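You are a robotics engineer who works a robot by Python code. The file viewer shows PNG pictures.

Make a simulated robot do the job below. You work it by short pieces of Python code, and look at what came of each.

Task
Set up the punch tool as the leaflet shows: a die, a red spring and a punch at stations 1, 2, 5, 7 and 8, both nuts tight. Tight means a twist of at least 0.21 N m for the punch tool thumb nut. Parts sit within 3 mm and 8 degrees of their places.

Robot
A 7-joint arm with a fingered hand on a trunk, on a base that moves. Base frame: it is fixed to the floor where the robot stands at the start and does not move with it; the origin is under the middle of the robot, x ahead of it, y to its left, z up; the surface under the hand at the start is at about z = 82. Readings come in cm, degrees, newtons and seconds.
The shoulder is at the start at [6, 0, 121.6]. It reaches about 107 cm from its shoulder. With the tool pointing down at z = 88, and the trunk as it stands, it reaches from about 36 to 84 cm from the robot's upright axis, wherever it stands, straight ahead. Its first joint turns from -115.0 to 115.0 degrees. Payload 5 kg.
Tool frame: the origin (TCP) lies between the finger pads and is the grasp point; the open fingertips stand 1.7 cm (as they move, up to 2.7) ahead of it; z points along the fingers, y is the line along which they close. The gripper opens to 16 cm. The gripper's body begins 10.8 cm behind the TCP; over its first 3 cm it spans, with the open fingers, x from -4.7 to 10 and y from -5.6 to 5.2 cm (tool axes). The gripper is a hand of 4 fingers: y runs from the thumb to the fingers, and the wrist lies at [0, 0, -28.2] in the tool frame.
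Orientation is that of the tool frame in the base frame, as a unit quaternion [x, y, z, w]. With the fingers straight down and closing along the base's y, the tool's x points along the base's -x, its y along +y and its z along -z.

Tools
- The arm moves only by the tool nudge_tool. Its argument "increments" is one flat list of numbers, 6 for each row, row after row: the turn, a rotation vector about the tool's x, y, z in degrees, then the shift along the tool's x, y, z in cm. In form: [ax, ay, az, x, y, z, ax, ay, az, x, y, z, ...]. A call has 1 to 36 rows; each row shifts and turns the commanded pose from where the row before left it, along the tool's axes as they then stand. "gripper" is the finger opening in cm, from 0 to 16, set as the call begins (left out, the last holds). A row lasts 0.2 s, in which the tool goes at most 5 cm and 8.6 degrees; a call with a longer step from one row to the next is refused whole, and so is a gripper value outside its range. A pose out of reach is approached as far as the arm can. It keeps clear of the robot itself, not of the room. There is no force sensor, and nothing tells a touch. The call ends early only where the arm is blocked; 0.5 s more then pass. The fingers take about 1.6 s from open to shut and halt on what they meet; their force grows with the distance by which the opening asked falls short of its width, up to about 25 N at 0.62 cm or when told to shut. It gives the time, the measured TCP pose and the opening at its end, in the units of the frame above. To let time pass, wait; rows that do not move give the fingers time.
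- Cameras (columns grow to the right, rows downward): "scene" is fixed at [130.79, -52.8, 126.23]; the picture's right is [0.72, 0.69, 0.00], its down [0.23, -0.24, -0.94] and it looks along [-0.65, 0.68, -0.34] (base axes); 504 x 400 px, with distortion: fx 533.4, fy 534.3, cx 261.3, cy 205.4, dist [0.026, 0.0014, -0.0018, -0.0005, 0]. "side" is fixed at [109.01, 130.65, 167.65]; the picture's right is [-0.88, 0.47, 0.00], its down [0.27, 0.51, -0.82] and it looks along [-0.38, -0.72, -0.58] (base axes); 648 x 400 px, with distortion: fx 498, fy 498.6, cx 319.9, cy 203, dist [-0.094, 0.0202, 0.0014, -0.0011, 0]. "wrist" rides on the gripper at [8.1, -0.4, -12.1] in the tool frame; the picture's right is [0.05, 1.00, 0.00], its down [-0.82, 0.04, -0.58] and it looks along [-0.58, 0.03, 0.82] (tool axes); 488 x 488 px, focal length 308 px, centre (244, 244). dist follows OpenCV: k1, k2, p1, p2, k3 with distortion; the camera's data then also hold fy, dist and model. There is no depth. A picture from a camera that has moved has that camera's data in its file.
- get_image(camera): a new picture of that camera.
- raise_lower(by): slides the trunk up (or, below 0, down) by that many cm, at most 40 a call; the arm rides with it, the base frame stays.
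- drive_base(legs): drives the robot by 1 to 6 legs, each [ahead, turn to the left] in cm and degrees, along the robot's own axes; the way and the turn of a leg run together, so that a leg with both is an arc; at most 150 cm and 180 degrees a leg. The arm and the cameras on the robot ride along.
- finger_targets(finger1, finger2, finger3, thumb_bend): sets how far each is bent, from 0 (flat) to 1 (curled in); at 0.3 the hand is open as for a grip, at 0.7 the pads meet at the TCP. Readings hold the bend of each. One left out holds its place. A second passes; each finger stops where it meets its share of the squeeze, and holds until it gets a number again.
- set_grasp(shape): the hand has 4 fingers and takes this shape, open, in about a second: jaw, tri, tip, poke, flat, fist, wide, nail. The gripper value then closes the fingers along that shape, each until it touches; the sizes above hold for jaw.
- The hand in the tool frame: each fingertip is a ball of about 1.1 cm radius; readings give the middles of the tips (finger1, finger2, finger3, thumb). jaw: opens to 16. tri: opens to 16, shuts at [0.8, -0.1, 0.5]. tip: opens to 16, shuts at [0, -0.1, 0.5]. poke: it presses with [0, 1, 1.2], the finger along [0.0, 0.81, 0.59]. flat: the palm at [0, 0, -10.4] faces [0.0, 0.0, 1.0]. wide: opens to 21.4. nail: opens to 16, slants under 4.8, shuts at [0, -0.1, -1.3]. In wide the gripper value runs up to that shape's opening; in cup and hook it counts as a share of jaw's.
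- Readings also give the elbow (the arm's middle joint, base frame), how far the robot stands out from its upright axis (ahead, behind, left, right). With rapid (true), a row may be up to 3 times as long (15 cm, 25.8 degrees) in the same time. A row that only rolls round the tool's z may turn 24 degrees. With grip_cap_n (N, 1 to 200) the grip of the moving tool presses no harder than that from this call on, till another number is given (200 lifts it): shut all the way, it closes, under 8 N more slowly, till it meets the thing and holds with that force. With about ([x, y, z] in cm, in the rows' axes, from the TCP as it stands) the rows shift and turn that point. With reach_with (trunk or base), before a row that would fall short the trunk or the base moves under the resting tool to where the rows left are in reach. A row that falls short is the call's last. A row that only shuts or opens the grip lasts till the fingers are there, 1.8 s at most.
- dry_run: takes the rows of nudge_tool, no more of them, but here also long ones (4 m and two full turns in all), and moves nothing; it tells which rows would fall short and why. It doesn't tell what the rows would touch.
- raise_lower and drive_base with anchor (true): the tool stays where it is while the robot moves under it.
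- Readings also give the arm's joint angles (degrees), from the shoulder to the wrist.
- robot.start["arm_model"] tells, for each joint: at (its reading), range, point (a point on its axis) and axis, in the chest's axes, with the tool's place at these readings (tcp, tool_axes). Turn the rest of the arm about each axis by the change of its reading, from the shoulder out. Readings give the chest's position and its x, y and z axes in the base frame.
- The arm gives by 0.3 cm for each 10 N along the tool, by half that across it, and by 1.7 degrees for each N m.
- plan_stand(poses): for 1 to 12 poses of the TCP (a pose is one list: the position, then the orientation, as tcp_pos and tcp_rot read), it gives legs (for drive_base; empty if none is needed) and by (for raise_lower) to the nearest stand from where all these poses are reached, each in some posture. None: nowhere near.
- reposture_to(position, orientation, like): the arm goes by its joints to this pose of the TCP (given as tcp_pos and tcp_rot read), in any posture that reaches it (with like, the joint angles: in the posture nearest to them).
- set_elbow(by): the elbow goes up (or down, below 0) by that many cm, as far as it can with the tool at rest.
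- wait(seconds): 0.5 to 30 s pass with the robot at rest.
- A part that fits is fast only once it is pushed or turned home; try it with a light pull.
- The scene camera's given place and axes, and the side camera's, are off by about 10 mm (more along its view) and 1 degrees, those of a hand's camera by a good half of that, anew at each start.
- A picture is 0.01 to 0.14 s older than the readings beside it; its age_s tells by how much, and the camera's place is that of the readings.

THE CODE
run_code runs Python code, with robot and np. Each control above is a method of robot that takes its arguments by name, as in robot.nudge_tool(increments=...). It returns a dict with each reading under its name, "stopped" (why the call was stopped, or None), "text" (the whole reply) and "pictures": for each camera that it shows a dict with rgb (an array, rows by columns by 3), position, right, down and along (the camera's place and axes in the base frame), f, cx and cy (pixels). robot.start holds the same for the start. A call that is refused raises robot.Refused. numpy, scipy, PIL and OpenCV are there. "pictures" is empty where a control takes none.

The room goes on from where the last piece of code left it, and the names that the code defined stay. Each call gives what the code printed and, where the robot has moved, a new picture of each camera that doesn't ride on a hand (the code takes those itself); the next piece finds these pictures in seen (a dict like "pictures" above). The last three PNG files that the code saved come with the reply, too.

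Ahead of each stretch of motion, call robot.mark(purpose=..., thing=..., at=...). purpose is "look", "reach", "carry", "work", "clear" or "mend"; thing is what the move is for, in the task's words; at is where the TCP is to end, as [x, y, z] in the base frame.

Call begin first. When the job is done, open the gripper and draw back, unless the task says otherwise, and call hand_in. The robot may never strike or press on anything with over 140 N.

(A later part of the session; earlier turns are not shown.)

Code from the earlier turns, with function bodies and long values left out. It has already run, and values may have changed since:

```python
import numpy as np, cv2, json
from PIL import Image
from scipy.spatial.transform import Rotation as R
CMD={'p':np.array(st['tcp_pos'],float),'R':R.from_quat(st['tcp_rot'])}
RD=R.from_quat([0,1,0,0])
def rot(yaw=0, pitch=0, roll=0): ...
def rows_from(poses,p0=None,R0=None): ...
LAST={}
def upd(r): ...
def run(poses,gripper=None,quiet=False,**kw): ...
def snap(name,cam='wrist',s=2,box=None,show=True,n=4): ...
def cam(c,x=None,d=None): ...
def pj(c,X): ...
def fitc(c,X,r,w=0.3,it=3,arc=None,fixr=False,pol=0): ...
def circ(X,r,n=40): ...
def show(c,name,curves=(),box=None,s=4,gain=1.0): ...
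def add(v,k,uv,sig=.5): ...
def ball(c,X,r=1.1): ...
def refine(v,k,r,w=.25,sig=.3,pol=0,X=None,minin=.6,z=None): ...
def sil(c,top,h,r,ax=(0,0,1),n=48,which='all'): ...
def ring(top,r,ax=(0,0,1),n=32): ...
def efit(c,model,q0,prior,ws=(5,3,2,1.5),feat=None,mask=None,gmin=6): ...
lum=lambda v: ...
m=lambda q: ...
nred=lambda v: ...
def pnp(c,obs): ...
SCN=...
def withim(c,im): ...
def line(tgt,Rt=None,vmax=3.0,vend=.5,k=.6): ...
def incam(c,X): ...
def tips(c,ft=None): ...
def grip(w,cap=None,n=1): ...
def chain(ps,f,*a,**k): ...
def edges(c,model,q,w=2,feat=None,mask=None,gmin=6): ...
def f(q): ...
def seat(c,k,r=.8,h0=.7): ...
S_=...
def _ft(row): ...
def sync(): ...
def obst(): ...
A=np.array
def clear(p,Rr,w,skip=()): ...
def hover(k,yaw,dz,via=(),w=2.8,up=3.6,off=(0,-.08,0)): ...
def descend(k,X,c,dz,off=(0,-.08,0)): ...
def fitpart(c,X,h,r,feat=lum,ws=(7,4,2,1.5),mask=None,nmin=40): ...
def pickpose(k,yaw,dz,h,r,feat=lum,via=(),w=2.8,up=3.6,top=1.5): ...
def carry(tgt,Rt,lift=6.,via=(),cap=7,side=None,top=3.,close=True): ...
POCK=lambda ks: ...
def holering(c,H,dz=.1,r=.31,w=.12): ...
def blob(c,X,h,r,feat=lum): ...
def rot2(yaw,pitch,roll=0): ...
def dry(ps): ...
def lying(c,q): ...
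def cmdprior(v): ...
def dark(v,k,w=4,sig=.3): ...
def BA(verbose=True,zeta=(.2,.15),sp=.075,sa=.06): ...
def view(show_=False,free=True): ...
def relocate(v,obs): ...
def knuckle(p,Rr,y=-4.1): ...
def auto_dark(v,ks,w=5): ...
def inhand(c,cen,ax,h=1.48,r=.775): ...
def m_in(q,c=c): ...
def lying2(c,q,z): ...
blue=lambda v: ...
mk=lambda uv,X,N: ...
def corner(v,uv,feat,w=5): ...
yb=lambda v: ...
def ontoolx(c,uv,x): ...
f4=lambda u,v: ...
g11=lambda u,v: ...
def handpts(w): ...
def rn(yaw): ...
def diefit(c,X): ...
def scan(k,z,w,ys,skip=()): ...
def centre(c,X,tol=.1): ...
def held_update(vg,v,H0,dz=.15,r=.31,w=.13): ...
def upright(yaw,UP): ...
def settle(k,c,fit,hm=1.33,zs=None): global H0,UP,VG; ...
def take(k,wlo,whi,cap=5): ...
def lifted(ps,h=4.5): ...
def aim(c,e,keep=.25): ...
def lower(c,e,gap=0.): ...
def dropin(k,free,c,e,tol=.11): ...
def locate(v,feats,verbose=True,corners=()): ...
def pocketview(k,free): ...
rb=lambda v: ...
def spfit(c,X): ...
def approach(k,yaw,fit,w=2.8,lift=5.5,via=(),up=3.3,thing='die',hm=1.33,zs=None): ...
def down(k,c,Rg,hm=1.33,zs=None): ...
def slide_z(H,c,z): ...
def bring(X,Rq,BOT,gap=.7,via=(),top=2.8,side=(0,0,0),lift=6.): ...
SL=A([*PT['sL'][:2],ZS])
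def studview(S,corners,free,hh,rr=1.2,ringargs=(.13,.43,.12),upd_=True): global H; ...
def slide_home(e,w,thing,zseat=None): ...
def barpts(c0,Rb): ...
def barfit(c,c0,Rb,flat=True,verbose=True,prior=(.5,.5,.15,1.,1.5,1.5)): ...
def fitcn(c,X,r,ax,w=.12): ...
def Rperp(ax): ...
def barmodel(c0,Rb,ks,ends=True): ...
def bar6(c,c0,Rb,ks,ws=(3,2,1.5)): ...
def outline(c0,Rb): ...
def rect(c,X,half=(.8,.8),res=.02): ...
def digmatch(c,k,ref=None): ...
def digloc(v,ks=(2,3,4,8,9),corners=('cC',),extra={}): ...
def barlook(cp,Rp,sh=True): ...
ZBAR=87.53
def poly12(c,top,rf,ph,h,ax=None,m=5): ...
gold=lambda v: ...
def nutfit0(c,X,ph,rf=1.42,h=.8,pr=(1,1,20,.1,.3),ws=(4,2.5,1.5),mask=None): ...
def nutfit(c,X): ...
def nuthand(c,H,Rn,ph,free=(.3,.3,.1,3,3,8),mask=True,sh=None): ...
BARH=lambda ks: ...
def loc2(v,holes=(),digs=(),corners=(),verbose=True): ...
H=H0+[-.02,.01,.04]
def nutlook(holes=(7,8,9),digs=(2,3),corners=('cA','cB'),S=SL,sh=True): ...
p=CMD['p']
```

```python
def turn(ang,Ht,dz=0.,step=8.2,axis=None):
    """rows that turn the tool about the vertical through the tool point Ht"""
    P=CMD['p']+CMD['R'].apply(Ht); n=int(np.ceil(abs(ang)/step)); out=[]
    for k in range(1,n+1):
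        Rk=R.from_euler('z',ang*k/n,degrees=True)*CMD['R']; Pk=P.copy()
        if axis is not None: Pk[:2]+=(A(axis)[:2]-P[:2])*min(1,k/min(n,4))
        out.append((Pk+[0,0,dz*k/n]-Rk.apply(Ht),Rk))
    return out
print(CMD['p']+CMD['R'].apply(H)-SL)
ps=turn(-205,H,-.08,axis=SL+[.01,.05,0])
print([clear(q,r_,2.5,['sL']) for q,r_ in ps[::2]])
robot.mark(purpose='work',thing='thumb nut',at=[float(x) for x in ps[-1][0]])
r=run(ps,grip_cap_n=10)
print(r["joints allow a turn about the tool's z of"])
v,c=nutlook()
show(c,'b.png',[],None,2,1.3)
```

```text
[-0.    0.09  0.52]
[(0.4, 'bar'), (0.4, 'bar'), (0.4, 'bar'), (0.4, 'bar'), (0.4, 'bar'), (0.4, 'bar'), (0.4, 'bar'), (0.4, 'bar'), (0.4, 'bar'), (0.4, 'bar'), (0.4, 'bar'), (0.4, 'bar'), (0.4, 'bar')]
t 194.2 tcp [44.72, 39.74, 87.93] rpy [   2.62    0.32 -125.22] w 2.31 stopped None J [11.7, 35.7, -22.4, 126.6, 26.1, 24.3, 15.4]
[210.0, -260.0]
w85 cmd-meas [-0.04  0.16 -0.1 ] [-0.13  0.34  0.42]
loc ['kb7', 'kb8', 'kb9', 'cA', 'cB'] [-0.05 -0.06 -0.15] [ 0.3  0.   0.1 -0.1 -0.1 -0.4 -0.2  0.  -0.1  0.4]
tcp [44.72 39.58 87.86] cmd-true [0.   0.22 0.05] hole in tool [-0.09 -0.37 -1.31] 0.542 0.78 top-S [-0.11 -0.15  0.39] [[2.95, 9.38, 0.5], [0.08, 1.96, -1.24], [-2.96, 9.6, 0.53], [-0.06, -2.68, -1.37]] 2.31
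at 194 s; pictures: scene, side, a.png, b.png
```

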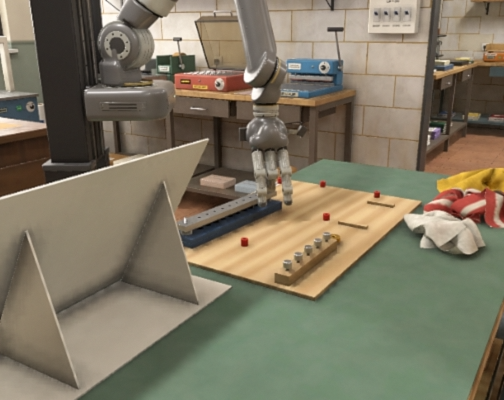

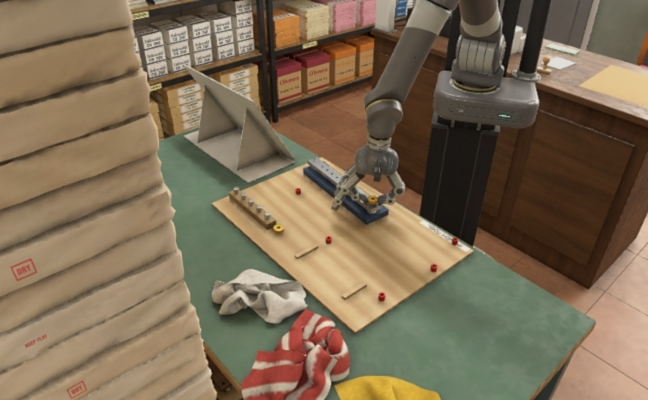

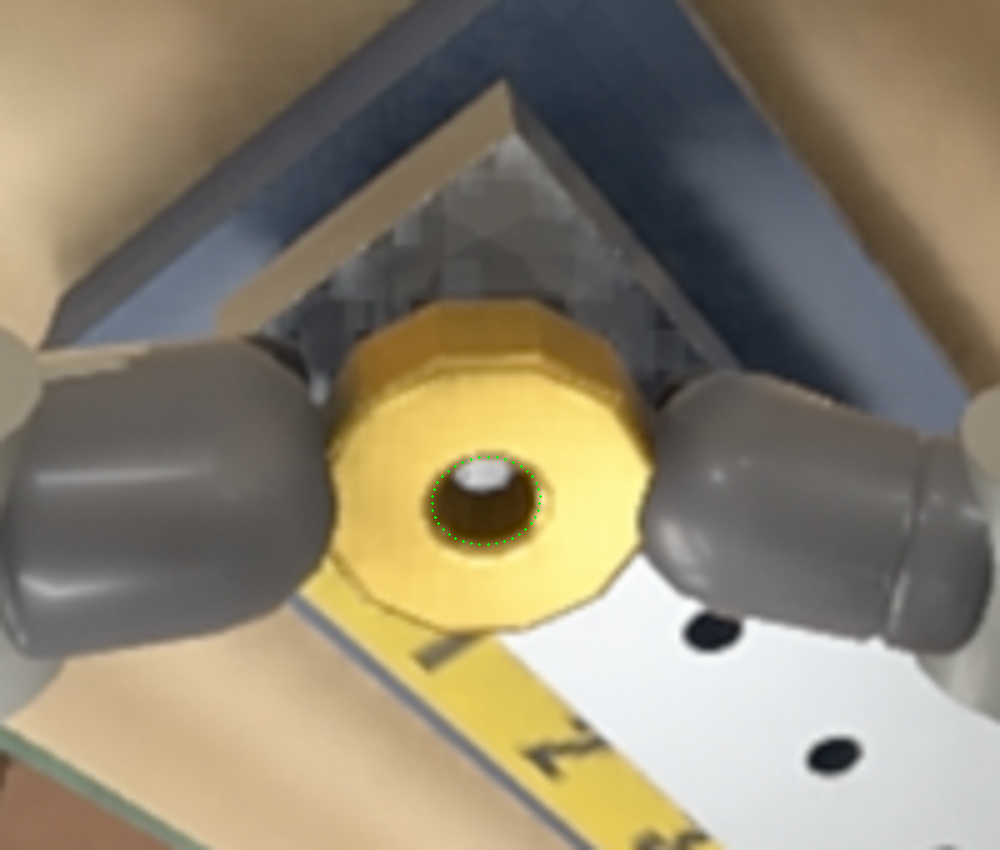

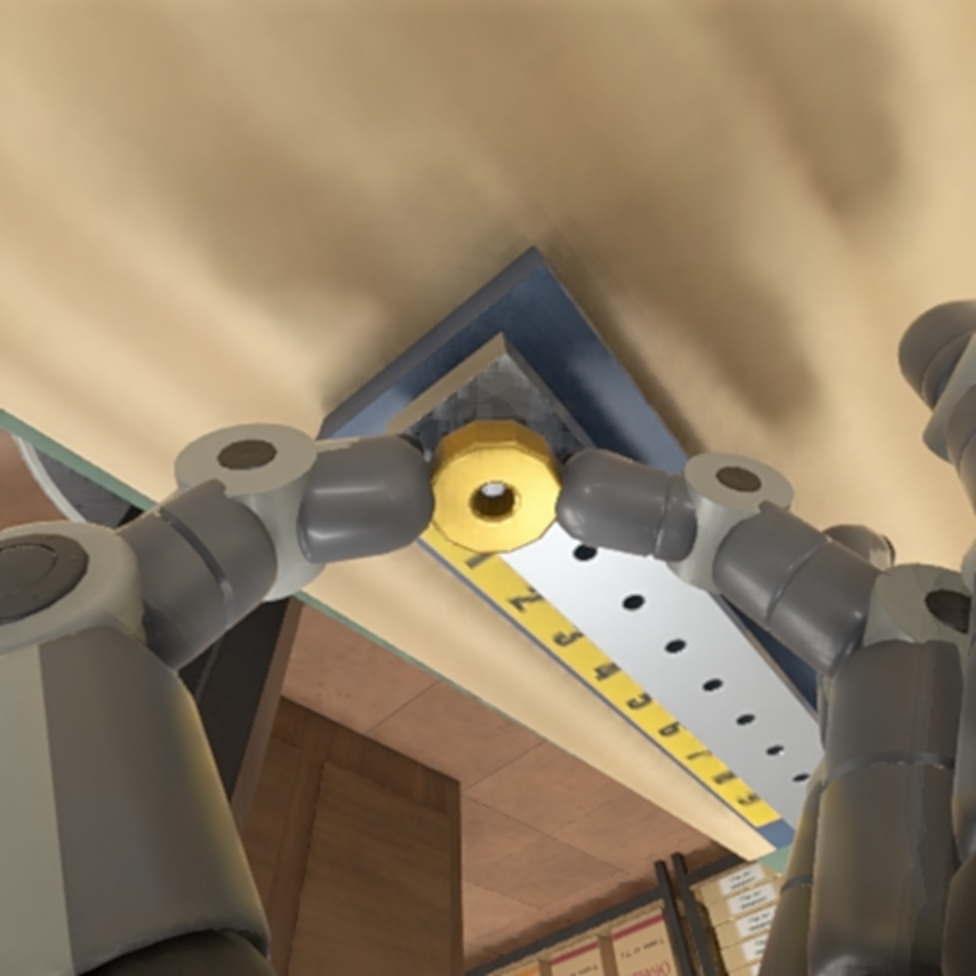

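```python
def onstud(c,S,ph,z0=89.2,mask=True,sh=None,pr=.02):
    mm=lambda q:poly12(c,A([S[0]+q[0],S[1]+q[1],q[2]]),1.45,q[3],.81)
    ms=(lambda uv,X,N:np.abs(c['tR'].inv().apply(N)[:,1])<.8) if mask else None
    q,i=efit(c,mm,[0,0,z0,ph],[pr,pr,.5,15],feat=None,ws=(5,3,1.5),gmin=5,mask=ms)
    print('nut on stud',np.round(q,3),i['med'],i['n'],'gap',round(q[2]-1.4-ZBAR,2))
    return q,mm(q)[0]
ims=[]
for vv,ph in (('w83',80+2+90),('w84',80+2+90),('w85',-125+2+90)):
    cc=cam(vv); q,cv=onstud(cc,SL,ph%30,89.4 if vv!='w83' else 89.7)
    ims.append(show(cc,None,[cv,circ(SL,.3,20),circ([*SL[:2],q[2]],.46,20)],(205,200,290,285),5,1.2))
Image.fromarray(np.hstack(ims)).save('a.png')
show(c,'b.png',[circ(SL,.3,20)],(230,233,265,268),20,1.2)
```

```text
nut on stud [-0.01  0.02 89.64 20.32] 0.32 30 gap 0.71
nut on stud [-0.02  0.13 89.23 21.24] 0.27 30 gap 0.3
nut on stud [ 0.   -0.06 89.28 25.29] 0.42 30 gap 0.35
at 194 s; pictures: a.png, b.png
```

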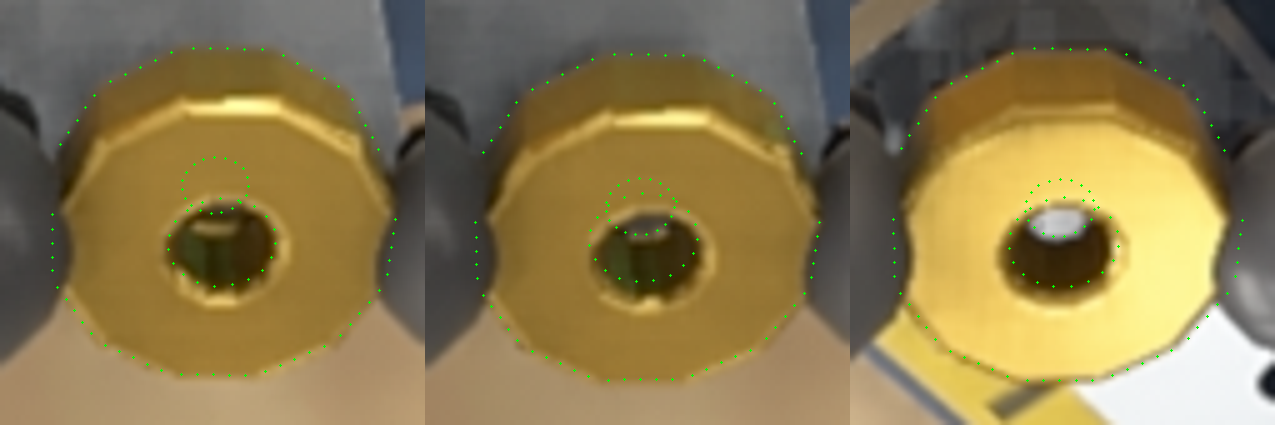

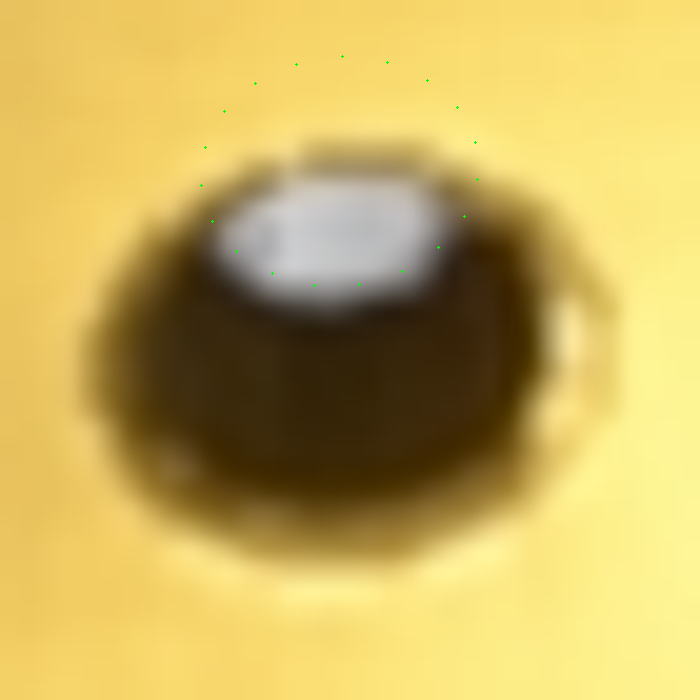

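```python
OFS=A([0,.1,.03])
p=CMD['p']; R0=rot(-125,0,0)
robot.mark(purpose='clear',thing='thumb nut',at=[float(SL[0]),float(SL[1]),90.8])
r=grip(4.0); assert r['gripper_width']>3.5
top=A([*SL[:2],90.8])+OFS
r=run([(p+(top-p)*a,CMD['R']*R.from_rotvec((CMD['R'].inv()*R0).as_rotvec()*a)) for a in (.3,.7,1.)])
r=upd(robot.set_grasp(shape='jaw')); print(r['fingertips'])
def rolls(ang,step=23.5,dz=0.):
    n=int(np.ceil(abs(ang)/step)); return [(CMD['p']+[0,0,dz*k/n],CMD['R']*R.from_euler('z',-ang*k/n,degrees=True)) for k in range(1,n+1)]
robot.mark(purpose='reach',thing='thumb nut',at=[float(SL[0]),float(SL[1]),89.5])
ps=rolls(239.8); print(np.round(A(rows_from(ps)).reshape(-1,6)[:2],4))
r=run(ps+ps[-1:],gripper=4.2); print(r['fingertips'],r["joints allow a turn about the tool's z of"])
v=view(); c=loc2(v,(7,8,9),(2,3),('cA','cB')); q,cv=onstud(c,SL,25,89.3,mask=False); print(c['tp'],CMD['p']-c['tp'])
show(c,'a.png',[cv],None,2,1.3)
```

```text
t 195.9 tcp [44.81, 39.67, 87.8] rpy [   2.57    0.22 -125.07] w 3.98 stopped None J [11.9, 35.9, -22.3, 126.5, 26.0, 24.1, 15.2]
t 197.0 tcp [44.47, 39.82, 90.56] rpy [  -0.1     0.05 -125.08] w 3.98 stopped None J [10.9, 32.4, -24.6, 126.0, 21.6, 31.4, 14.6]
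[[2.89, 9.07, 0.56], [0.0, 9.02, 0.73], [-2.98, 9.08, 0.76], [0.0, -8.75, 0.51]]
[[  0.   -0.  -21.8   0.    0.    0. ]
 [ -0.    0.  -21.8   0.    0.    0. ]]
t 200.9 tcp [44.48, 39.95, 90.94] rpy [ -0.16   0.03 114.75] w 4.26 stopped None J [61.0, 34.0, 31.8, 125.8, -45.6, 34.0, -167.5]
[[2.99, 3.17, 0.57], [0.12, 3.12, 0.6], [-3.05, 3.11, 0.56], [0.02, -3.48, 0.37]] [360.0, -20.0]
w86 cmd-meas [-0.07  0.17  0.02] [-0.    0.05  0.19]
loc ['kb8', 'kb9', 'cA', 'cB'] [-0.06  0.05  0.04] [ 0.2  0.1  0.2  0.2 -0.1 -0.1 -0.5 -0.3]
nut on stud [-0.05  0.05 89.27 26.19] 0.31 59 gap 0.34
[44.43 39.87 90.84] [-0.01  0.12 -0.01]
at 201 s; pictures: scene, side, a.png
```

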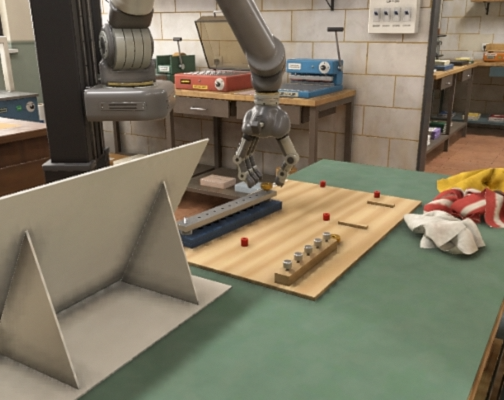

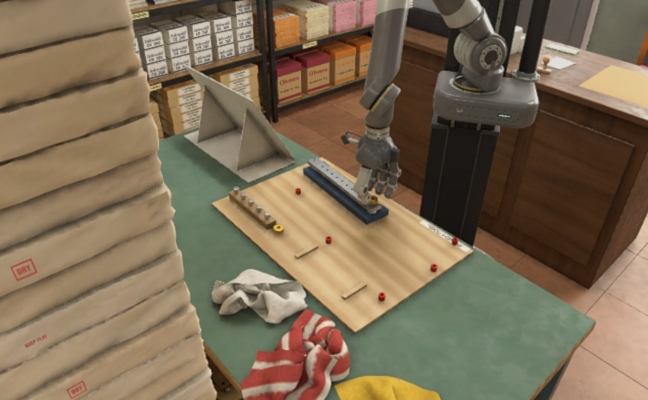

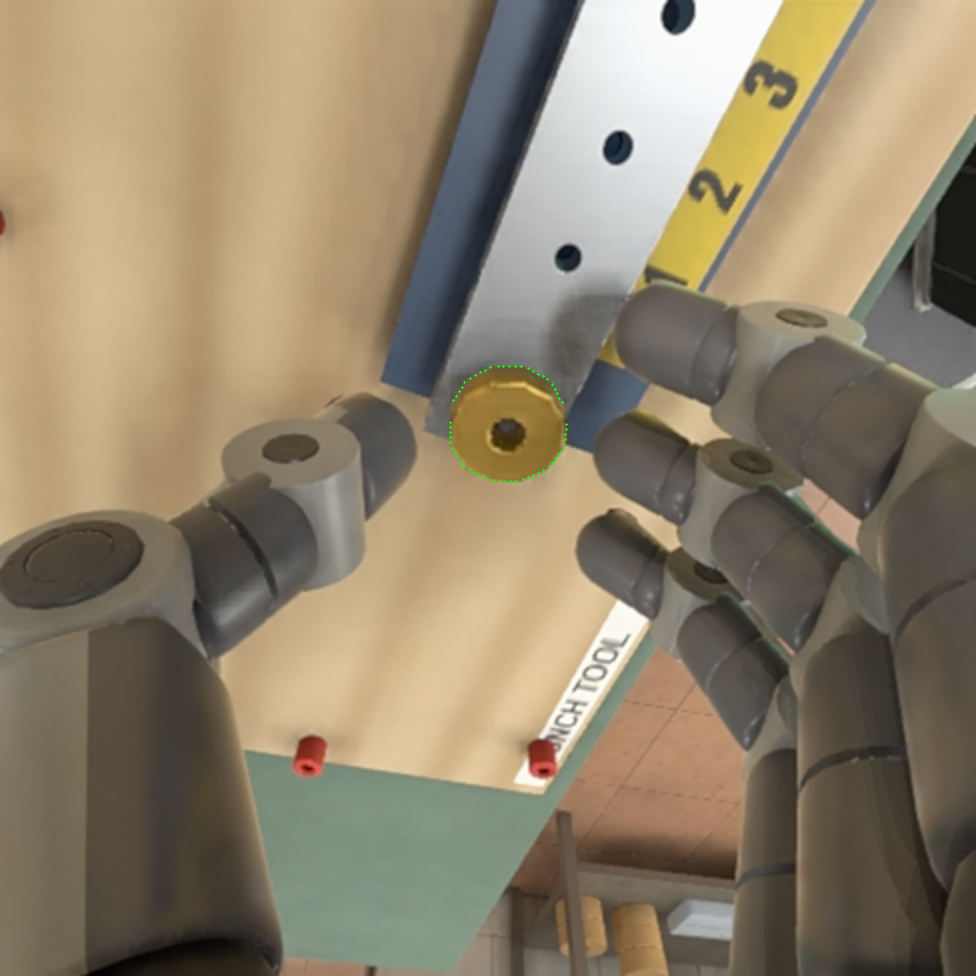

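```python
p=CMD['p']+[-.02,.02,0]
r=run([(A([p[0],p[1],z]),CMD['R']) for z in (90.2,89.75,89.53)])
r=grip(0,12); print(r['fingertips'],r['bend'])
va=view(free=False); ca=loc2(va,(7,8,9),(2,3),('cA','cB')); qa,cva=onstud(ca,SL,26,89.3); print(ca['tp'],CMD['p']-ca['tp'])
show(ca,'b.png',[cva],(150,130,350,300),5,1.3)
```

```text
t 201.8 tcp [44.59, 39.82, 89.44] rpy [ -0.16   0.03 114.75] w 4.26 stopped None J [60.6, 36.2, 31.1, 125.6, -48.5, 32.7, -164.6]
t 203.3 tcp [44.59, 39.8, 89.47] rpy [ -0.16   0.03 114.75] w 2.03 stopped None J [60.6, 36.1, 31.1, 125.6, -48.4, 32.6, -164.6]
[[3.01, 1.19, 0.63], [-0.02, 2.63, 0.66], [-3.05, 1.18, 0.57], [0.02, -2.68, 0.41]] [0.69, 0.62, 0.69, 0.63]
w87 cmd-meas [-0.13  0.19  0.09] [-0.04  0.07  0.09]
loc ['kb8', 'kb9', 'cA'] [-0.07 -0.03  0.02] [ 0.2 -0.1 -0.1  0.2 -0.1 -0.1]
nut on stud [-0.03 -0.   89.39 26.3 ] 0.17 27 gap 0.46
[44.46 39.79 89.46] [-0.06  0.22  0.07]
at 204 s; pictures: scene, side, b.png
```

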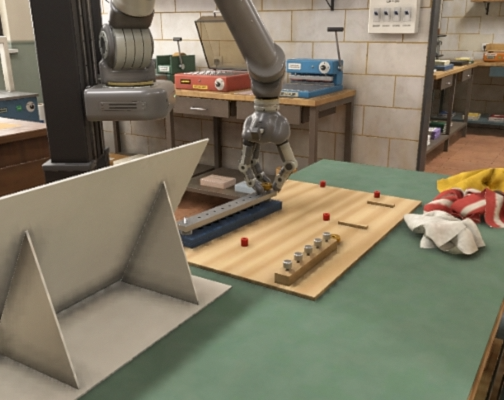

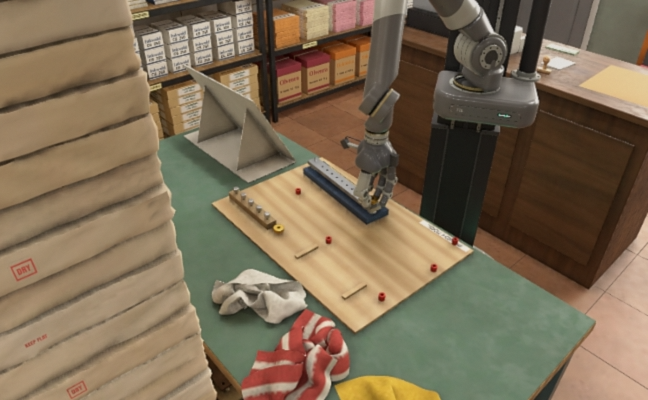

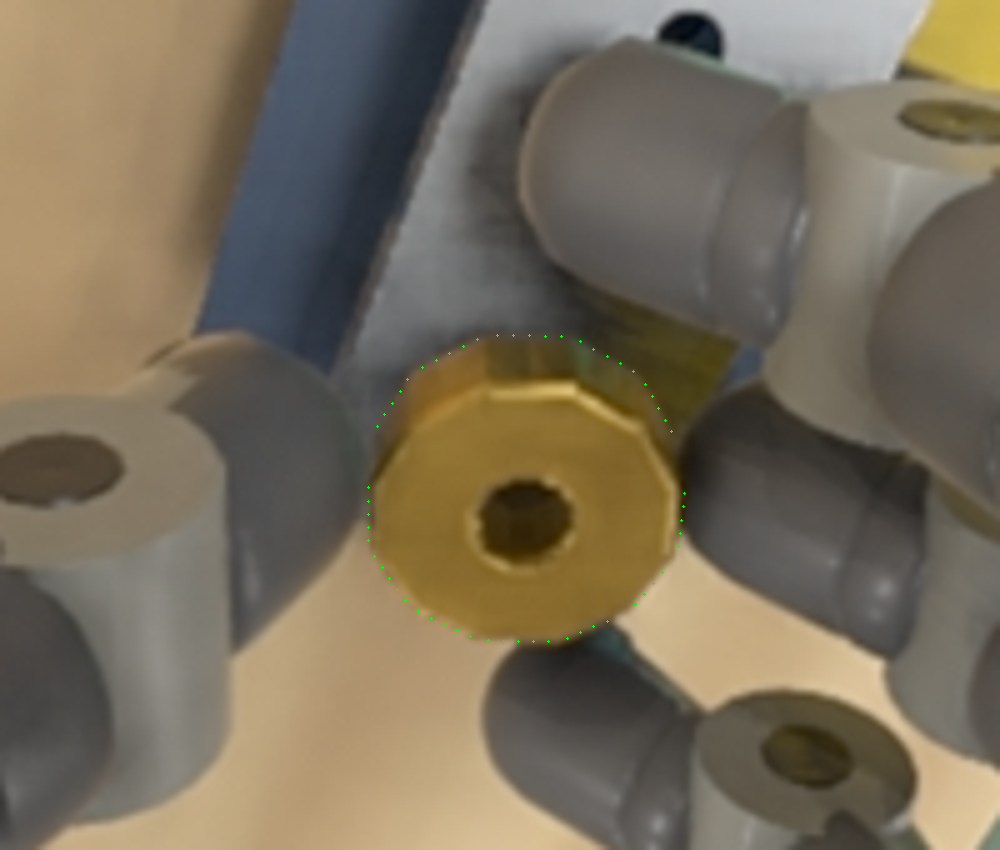

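```python
robot.mark(purpose='work',thing='thumb nut',at=[float(SL[0]),float(SL[1]),89.4])
r=run(rolls(-270,dz=-.08)); print(r['fingertips'],r["joints allow a turn about the tool's z of"])
def nutstate(S=SL,ph=None,holes=(4,5,6,7,8,9),digs=(2,3,4),corners=('cA','cB'),z0=89.25):
    v=view(free=False); c=loc2(v,holes,digs,corners)
    yaw=(c['tR']*RD.inv()).as_euler('ZYX',degrees=True)[0]
    best=min((onstud(c,S,(yaw+d)%30,z0,pr=.05) for d in ((1,) if ph is None else ph)),key=lambda t:0)
    q,cv=best; top=A([S[0]+q[0],S[1]+q[1],q[2]])
    print('yaw',yaw,'nut phase - hand',(q[3]-yaw+15)%30-15,'tcp',c['tp'],'cmd-true',CMD['p']-c['tp'],'top in tool',incam(c,top))
    show(c,'a.png',[cv],(150,130,350,300),5,1.3); u=pj(c,top)[0]
    show(c,'b.png',[circ(S,.3,20)],(int(u[0])-17,int(u[1])-17,int(u[0])+18,int(u[1])+18),20,1.2)
    return v,c,q
v,c,q=nutstate()
```

```text
t 206.6 tcp [45.34, 40.28, 89.68] rpy [  -0.07    2.14 -152.46] w 1.6 stopped None J [7.8, 34.9, -28.1, 125.9, 32.3, 29.8, 33.5]
[[3.04, 0.25, 0.4], [-0.07, 3.27, 0.87], [-2.96, 0.77, 0.53], [-0.02, -2.41, 0.41]] [180.0, -290.0]
w88 cmd-meas [-1.09 -0.3  -0.23] [-1.09  1.87 -2.74]
loc ['kb8', 'kb9', 'cA', 'cB'] [0.12 0.02 0.1 ] [ 1.5 -3.   0.  -0.  -0.2  0.3 -0.3  0.2]
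nut on stud [ 0.06  0.2  89.33 26.17] 0.79 30 gap 0.4
yaw -152.42173095309562 nut phase - hand -1.4090803101458107 tcp [45.61 40.33 89.78] cmd-true [-1.21 -0.32 -0.33] top in tool [-1.13 -0.31  0.41]
at 207 s; pictures: scene, side, a.png, b.png
```

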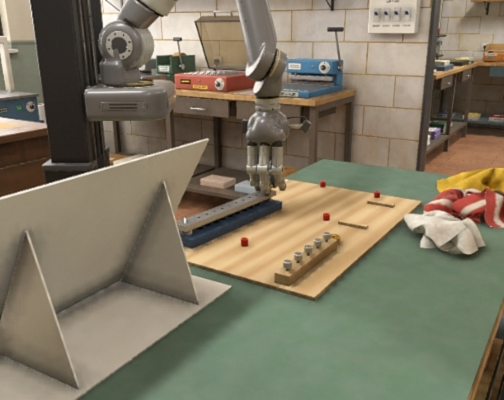

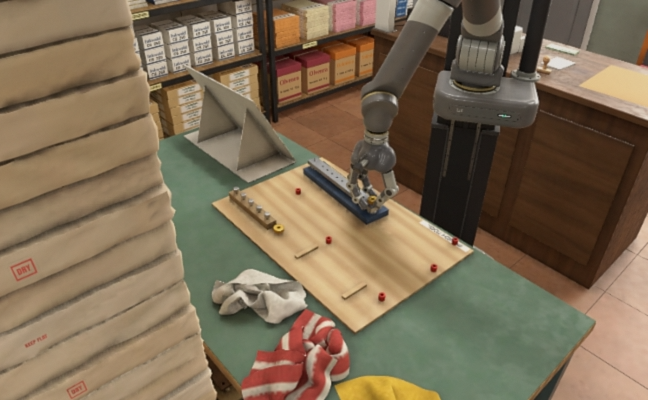

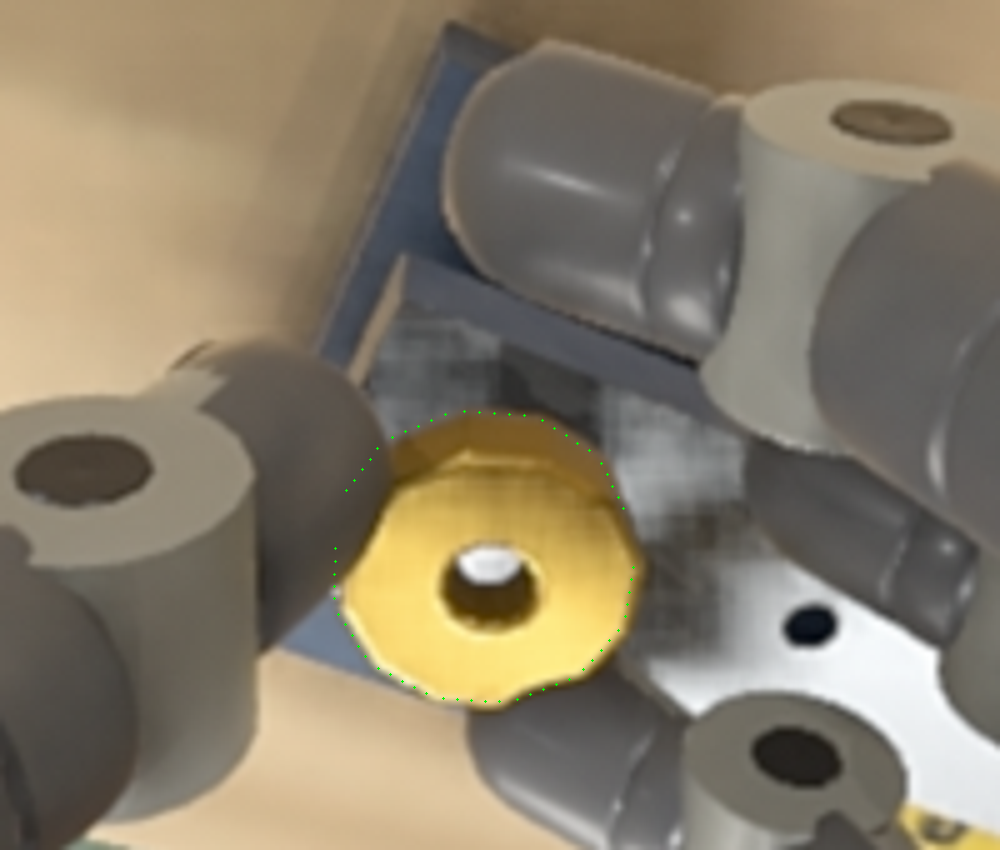

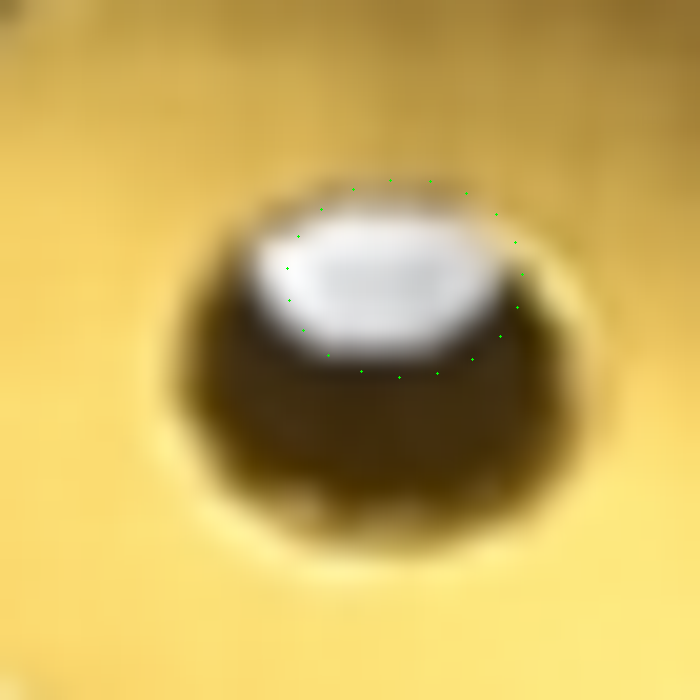

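```python
robot.mark(purpose='mend',thing='thumb nut',at=[float(SL[0]),float(SL[1]),90.0])
sc=snap('sc88','scene',show=False,n=6); sd=snap('sd88','side',show=False,n=6)
i1=show(withim(SCN,sc),None,[],(235,165,295,215),10,1.3); i2=show(withim(S_,sd),None,[],(345,175,405,225),10,1.3)
Image.fromarray(np.hstack([i1,i2])).save('c.png')
r=run(rolls(20,step=7,dz=.5),gripper=4.2); print(r['fingertips'],r['bend'])
v,c,q=nutstate()
```

```text
t 207.6 tcp [44.49, 39.96, 89.97] rpy [   0.24    0.27 -135.08] w 4.27 stopped None J [9.8, 33.8, -25.6, 125.9, 24.8, 30.5, 22.6]
[[3.01, 3.1, 0.55], [0.03, 3.11, 0.62], [-2.92, 3.09, 0.62], [-0.04, -3.38, 0.35]] [0.6, 0.6, 0.6, 0.59]
w89 cmd-meas [-0.15  0.17 -0.  ] [ 0.05  0.15 -0.01]
loc ['kb4', 'kb8', 'kb9', 'cA', 'cB'] [-0.    0.01 -0.03] [-1.3  1.4  0.2 -0.4  0.3 -0.4 -0.3  0.2  0.1  0.1]
nut on stud [ 0.03 -0.04 89.14 13.1 ] 0.41 30 gap 0.21
yaw -135.22136587122026 nut phase - hand -1.6834878241093918 tcp [44.55 39.85 89.92] cmd-true [-0.15  0.16  0.03] top in tool [-0.07 -0.08  0.77]
at 208 s; pictures: scene, side, c.png, a.png, b.png
```

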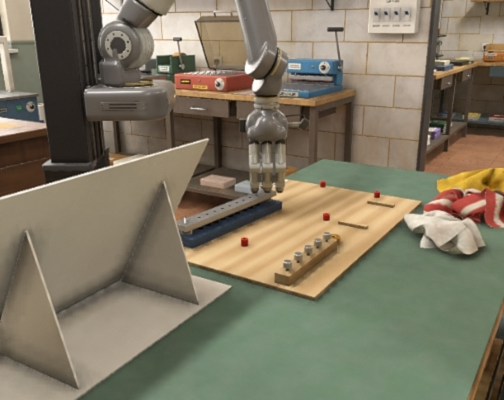

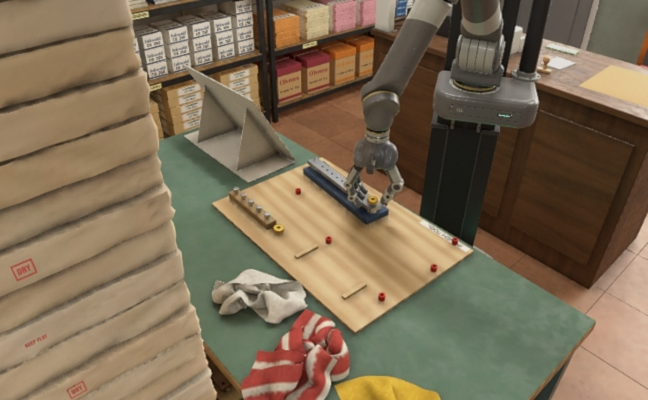

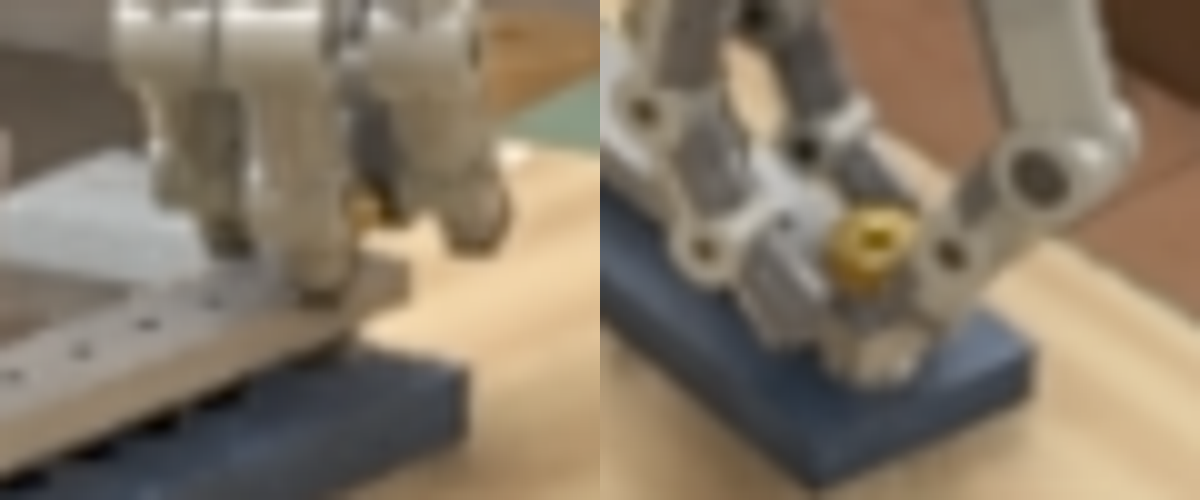

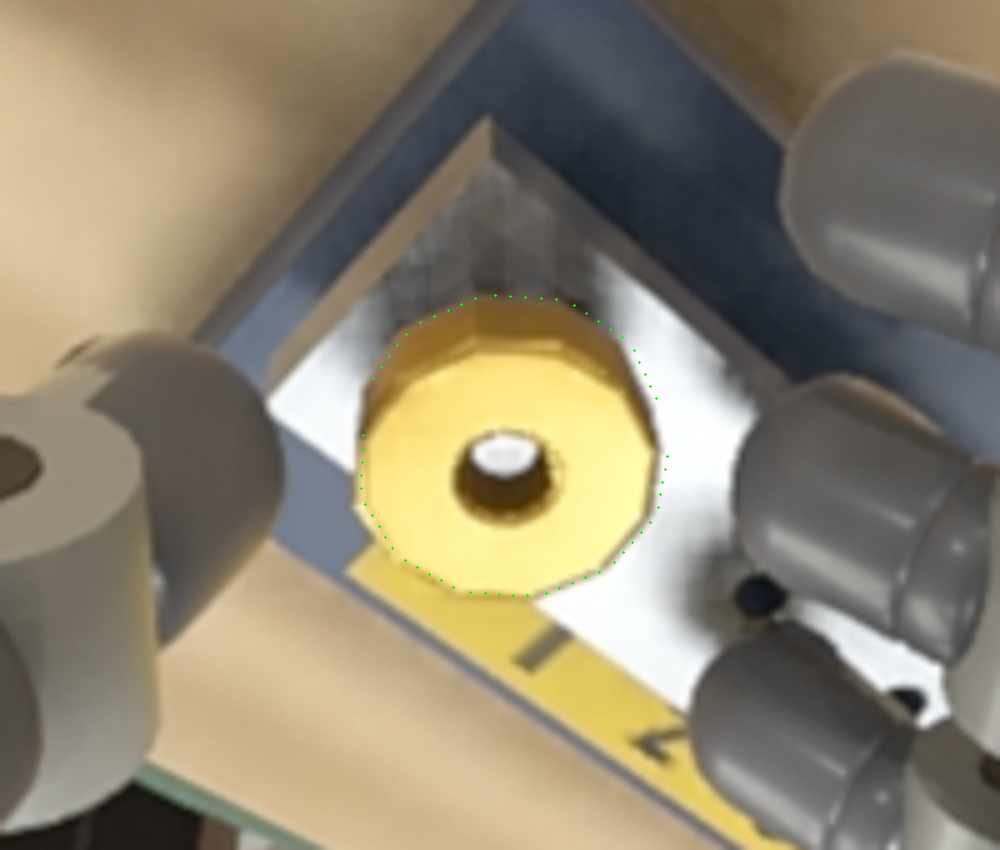

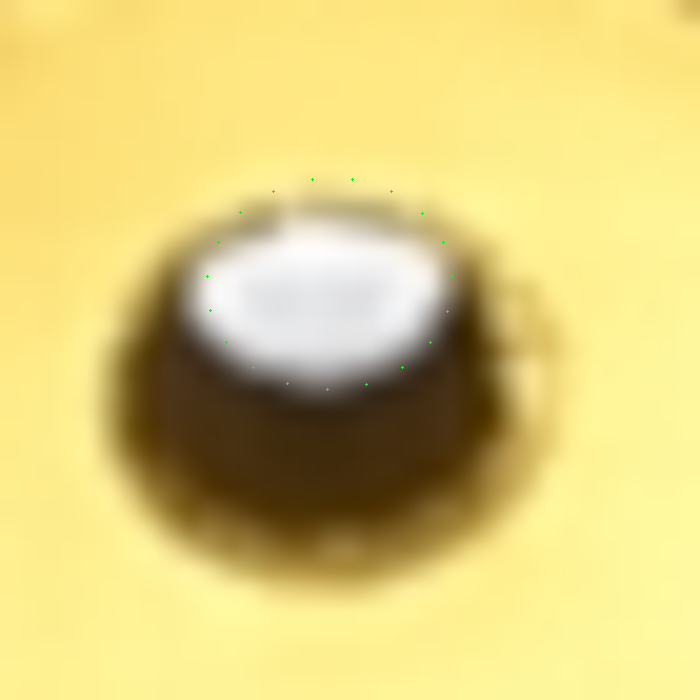

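```python
robot.mark(purpose='reach',thing='thumb nut',at=[float(SL[0]),float(SL[1]),89.8])
yaw=(CMD['R']*RD.inv()).as_euler('ZYX',degrees=True)[0]; print(yaw,CMD['p'])
ps=rolls(103.1-yaw); ps=ps+[(A([*ps[-1][0][:2],89.85]),ps[-1][1])]
r=run(ps)
v,c,q=nutstate(z0=89.15)
```

```text
-135.20000000000005 [44.4  40.01 89.95]
t 210.4 tcp [44.37, 39.88, 89.85] rpy [  0.     0.   103.07] w 4.32 stopped None J [59.9, 35.4, 30.4, 125.8, -46.9, 32.6, -154.0]
w90 cmd-meas [0.06 0.28 0.05] [ 0.03 -0.06  0.18]
loc ['kb8', 'kb9', 'g2', 'cB'] [0.02 0.02 0.03] [-0.3  0.5 -0.2  0.1  0.9 -1.3  0.2 -0.1]
nut on stud [-0.03  0.1  89.2  13.7 ] 0.28 30 gap 0.27
yaw 102.93907279600566 nut phase - hand 0.7626956392578137 tcp [44.36 39.75 89.83] cmd-true [0.04 0.26 0.02] top in tool [-0.23 -0.09  0.63]
at 210 s; pictures: scene, side, a.png, b.png
```

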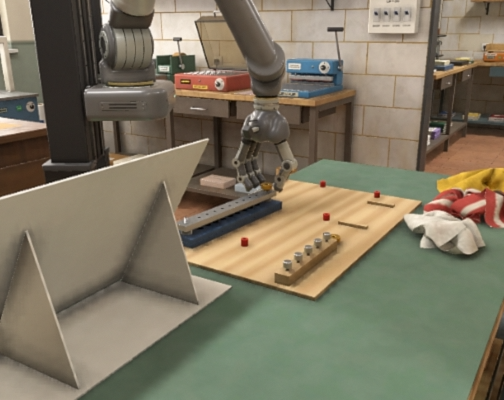

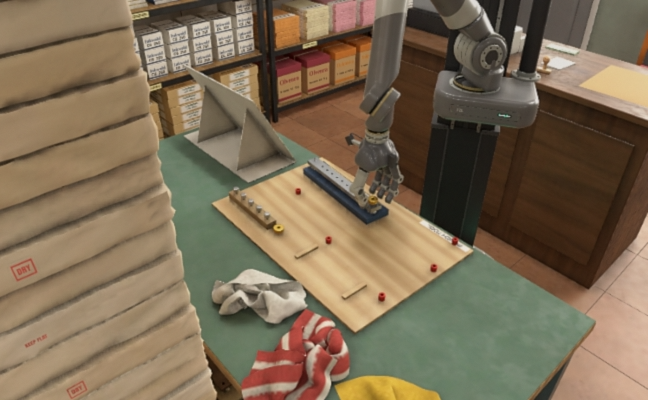

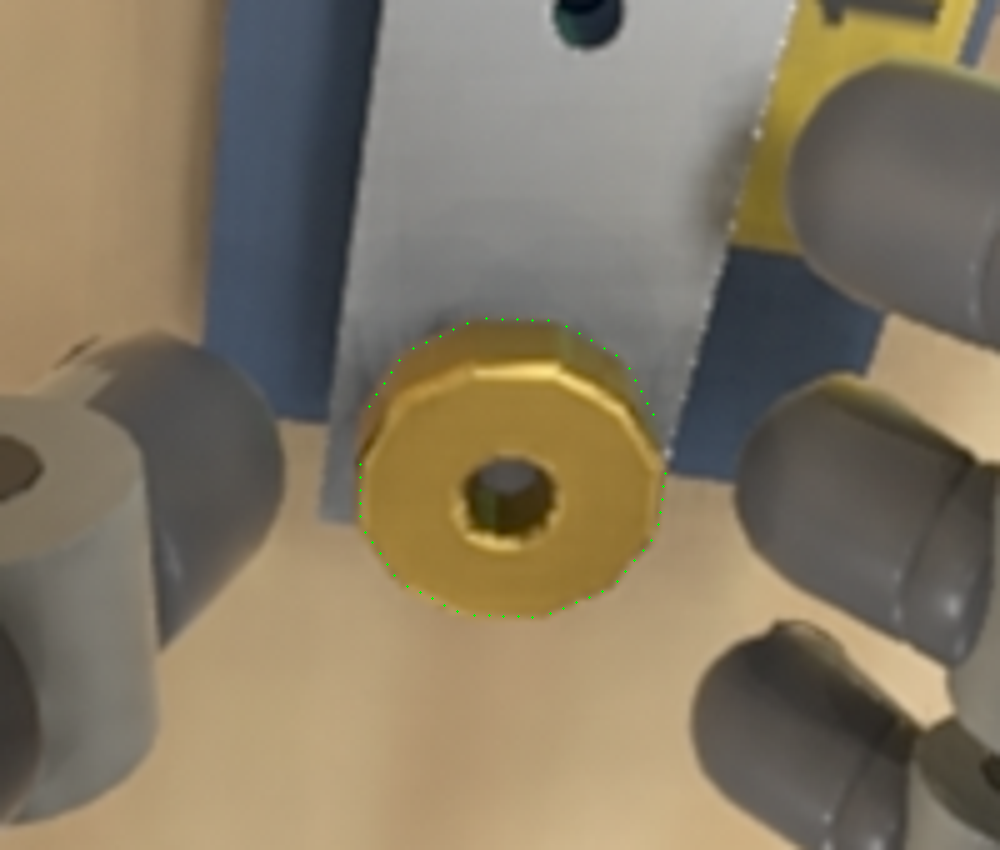

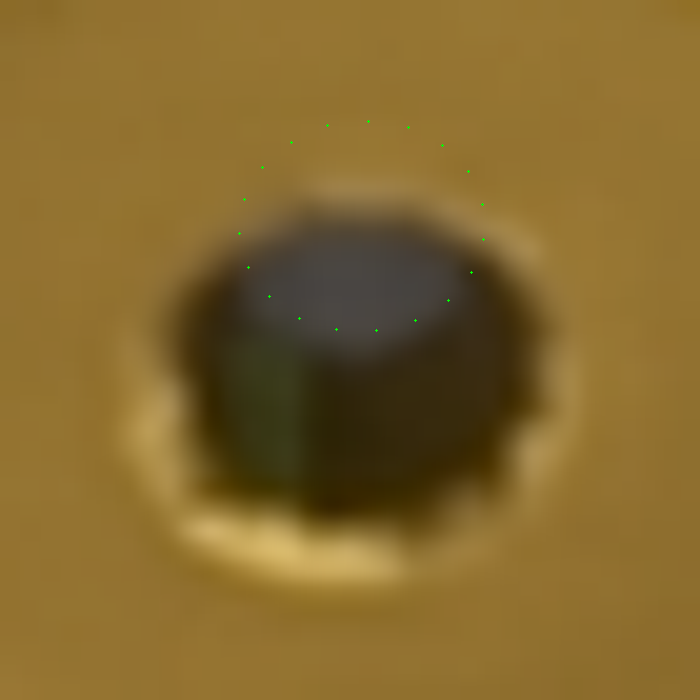

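```python
def rolls(ang,step=23.5,dz=0.,d=(0,0)):
    n=int(np.ceil(abs(ang)/step)); return [(CMD['p']+A([d[0],d[1],dz])*k/n,CMD['R']*R.from_euler('z',-ang*k/n,degrees=True)) for k in range(1,n+1)]
p=A([44.43,40.15,89.82])
r=run([(p,CMD['R'])])
r=grip(0,15); print(r['fingertips'],r['bend'])
robot.mark(purpose='work',thing='thumb nut',at=[float(SL[0]),float(SL[1]),89.75])
r=run(rolls(-235,step=17,dz=-.05,d=(-.13,-.1))); print(r['fingertips'],r["joints allow a turn about the tool's z of"])
v,c,q=nutstate(z0=89.05)
```

```text
t 210.7 tcp [44.39, 39.97, 89.79] rpy [  0.     0.   102.91] w 4.32 stopped None J [59.7, 35.5, 30.3, 125.7, -46.8, 32.6, -153.8]
t 212.0 tcp [44.38, 39.95, 89.8] rpy [  0.     0.   102.75] w 2.15 stopped None J [59.7, 35.5, 30.4, 125.7, -46.8, 32.6, -153.8]
[[2.98, 1.56, 0.61], [-0.08, 2.38, 0.69], [-3.08, 1.47, 0.71], [0.03, -2.69, 0.36]] [0.68, 0.63, 0.68, 0.63]
t 215.3 tcp [44.18, 40.05, 89.68] rpy [  -0.21    0.09 -132.46] w 1.23 stopped None J [11.1, 33.8, -24.1, 125.9, 23.9, 30.3, 20.9]
[[3.03, 0.17, 0.36], [-0.08, 2.38, 0.69], [-2.96, -0.01, 0.29], [0.04, -2.24, 0.37]] [200.0, -260.0]
w91 cmd-meas [-0.05  0.02 -0.1 ] [-0.17 -0.04  0.55]
loc ['kb6', 'kb7', 'kb8', 'kb9', 'cA', 'cB'] [-0.04 -0.01 -0.1 ] [-0.2 -0.1  0.3 -0.3 -0.4  0.2  0.   0.3  0.   0.   0.1 -0.1]
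nut on stud [-0.01  0.02 89.07 17.97] 0.23 25 gap 0.14
yaw -132.45936064529027 nut phase - hand 0.4330187225845634 tcp [44.31 40.02 89.78] cmd-true [-0.01  0.03 -0.01] top in tool [-0.01  0.15  0.71]
at 215 s; pictures: scene, side, a.png, b.png
```

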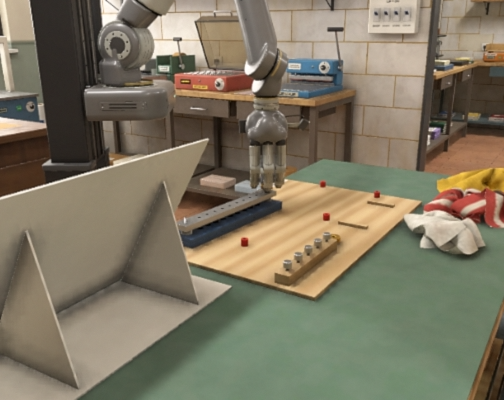

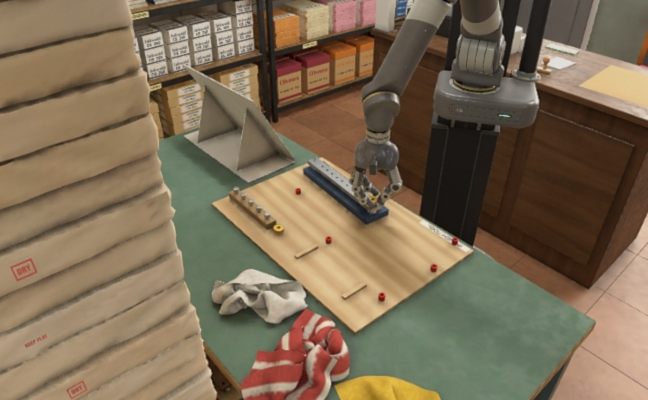

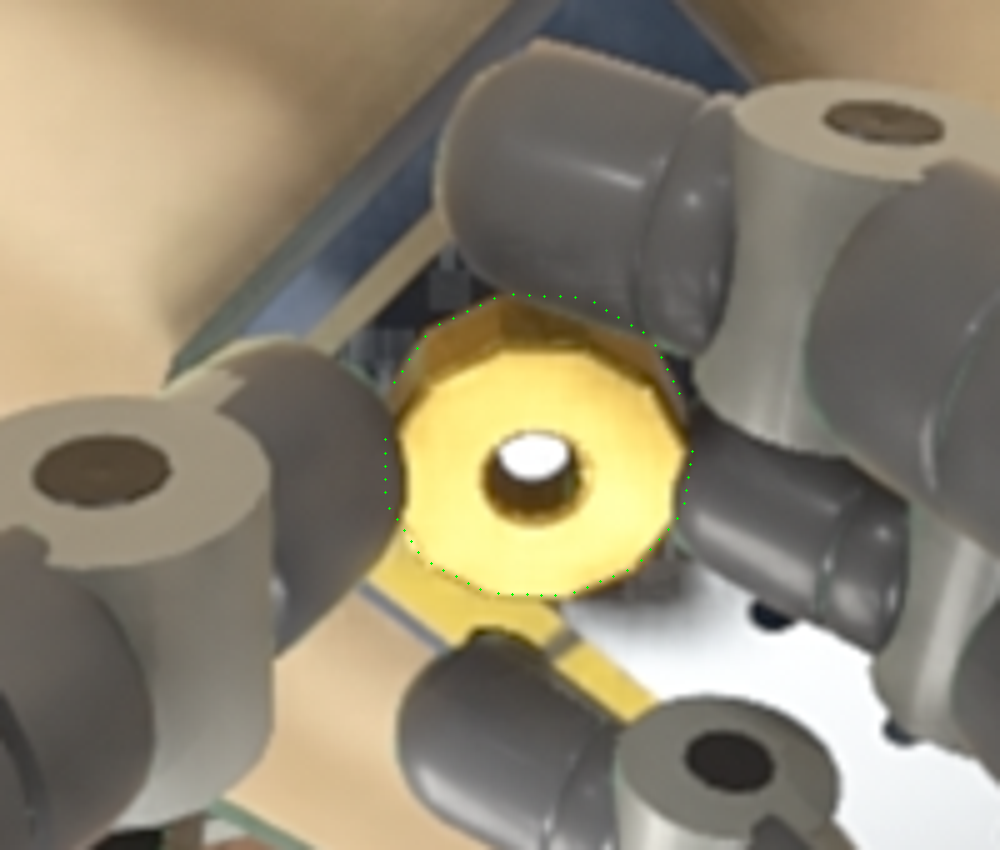

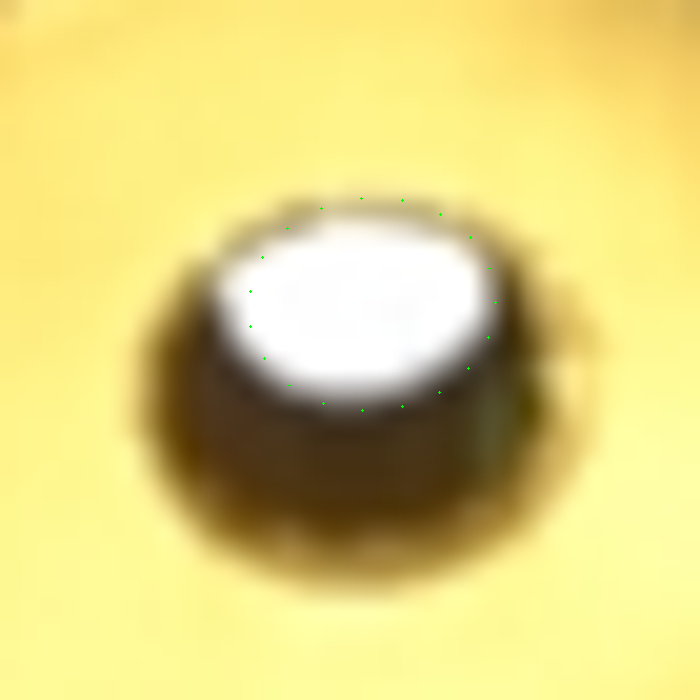

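```python
r=run(rolls(-175,step=15,dz=0,d=(.05,-.05))); print(r['fingertips'],r["joints allow a turn about the tool's z of"])
v,c,q=nutstate(z0=89.05)
```

```text
t 218.1 tcp [44.49, 39.97, 89.91] rpy [-0.15 -0.05 52.21] w 1.1 stopped None J [-21.0, 56.4, -63.7, 125.7, 56.6, 60.0, 157.4]
[[3.02, 0.12, 0.29], [-0.08, 2.38, 0.69], [-2.99, -0.06, 0.27], [0.04, -2.24, 0.37]] [30.0, -360.0]
w92 cmd-meas [-0.22  0.14 -0.15] [0.1  0.09 0.69]
loc ['kb7', 'kb8', 'kb9', 'g2', 'cA'] [-0.03  0.04 -0.09] [ 0.2  0.   0.1  0.1  0.   0.1 -0.4 -2.  -0.1  0.1]
nut on stud [ 0.04  0.07 89.13 24.48] 0.1 21 gap 0.2
yaw 52.41762472790965 nut phase - hand 2.059211649835486 tcp [44.54 39.9  89.83] cmd-true [-0.19  0.1  -0.06] top in tool [0.   0.1  0.69]
at 218 s; pictures: scene, side, a.png, b.png
```

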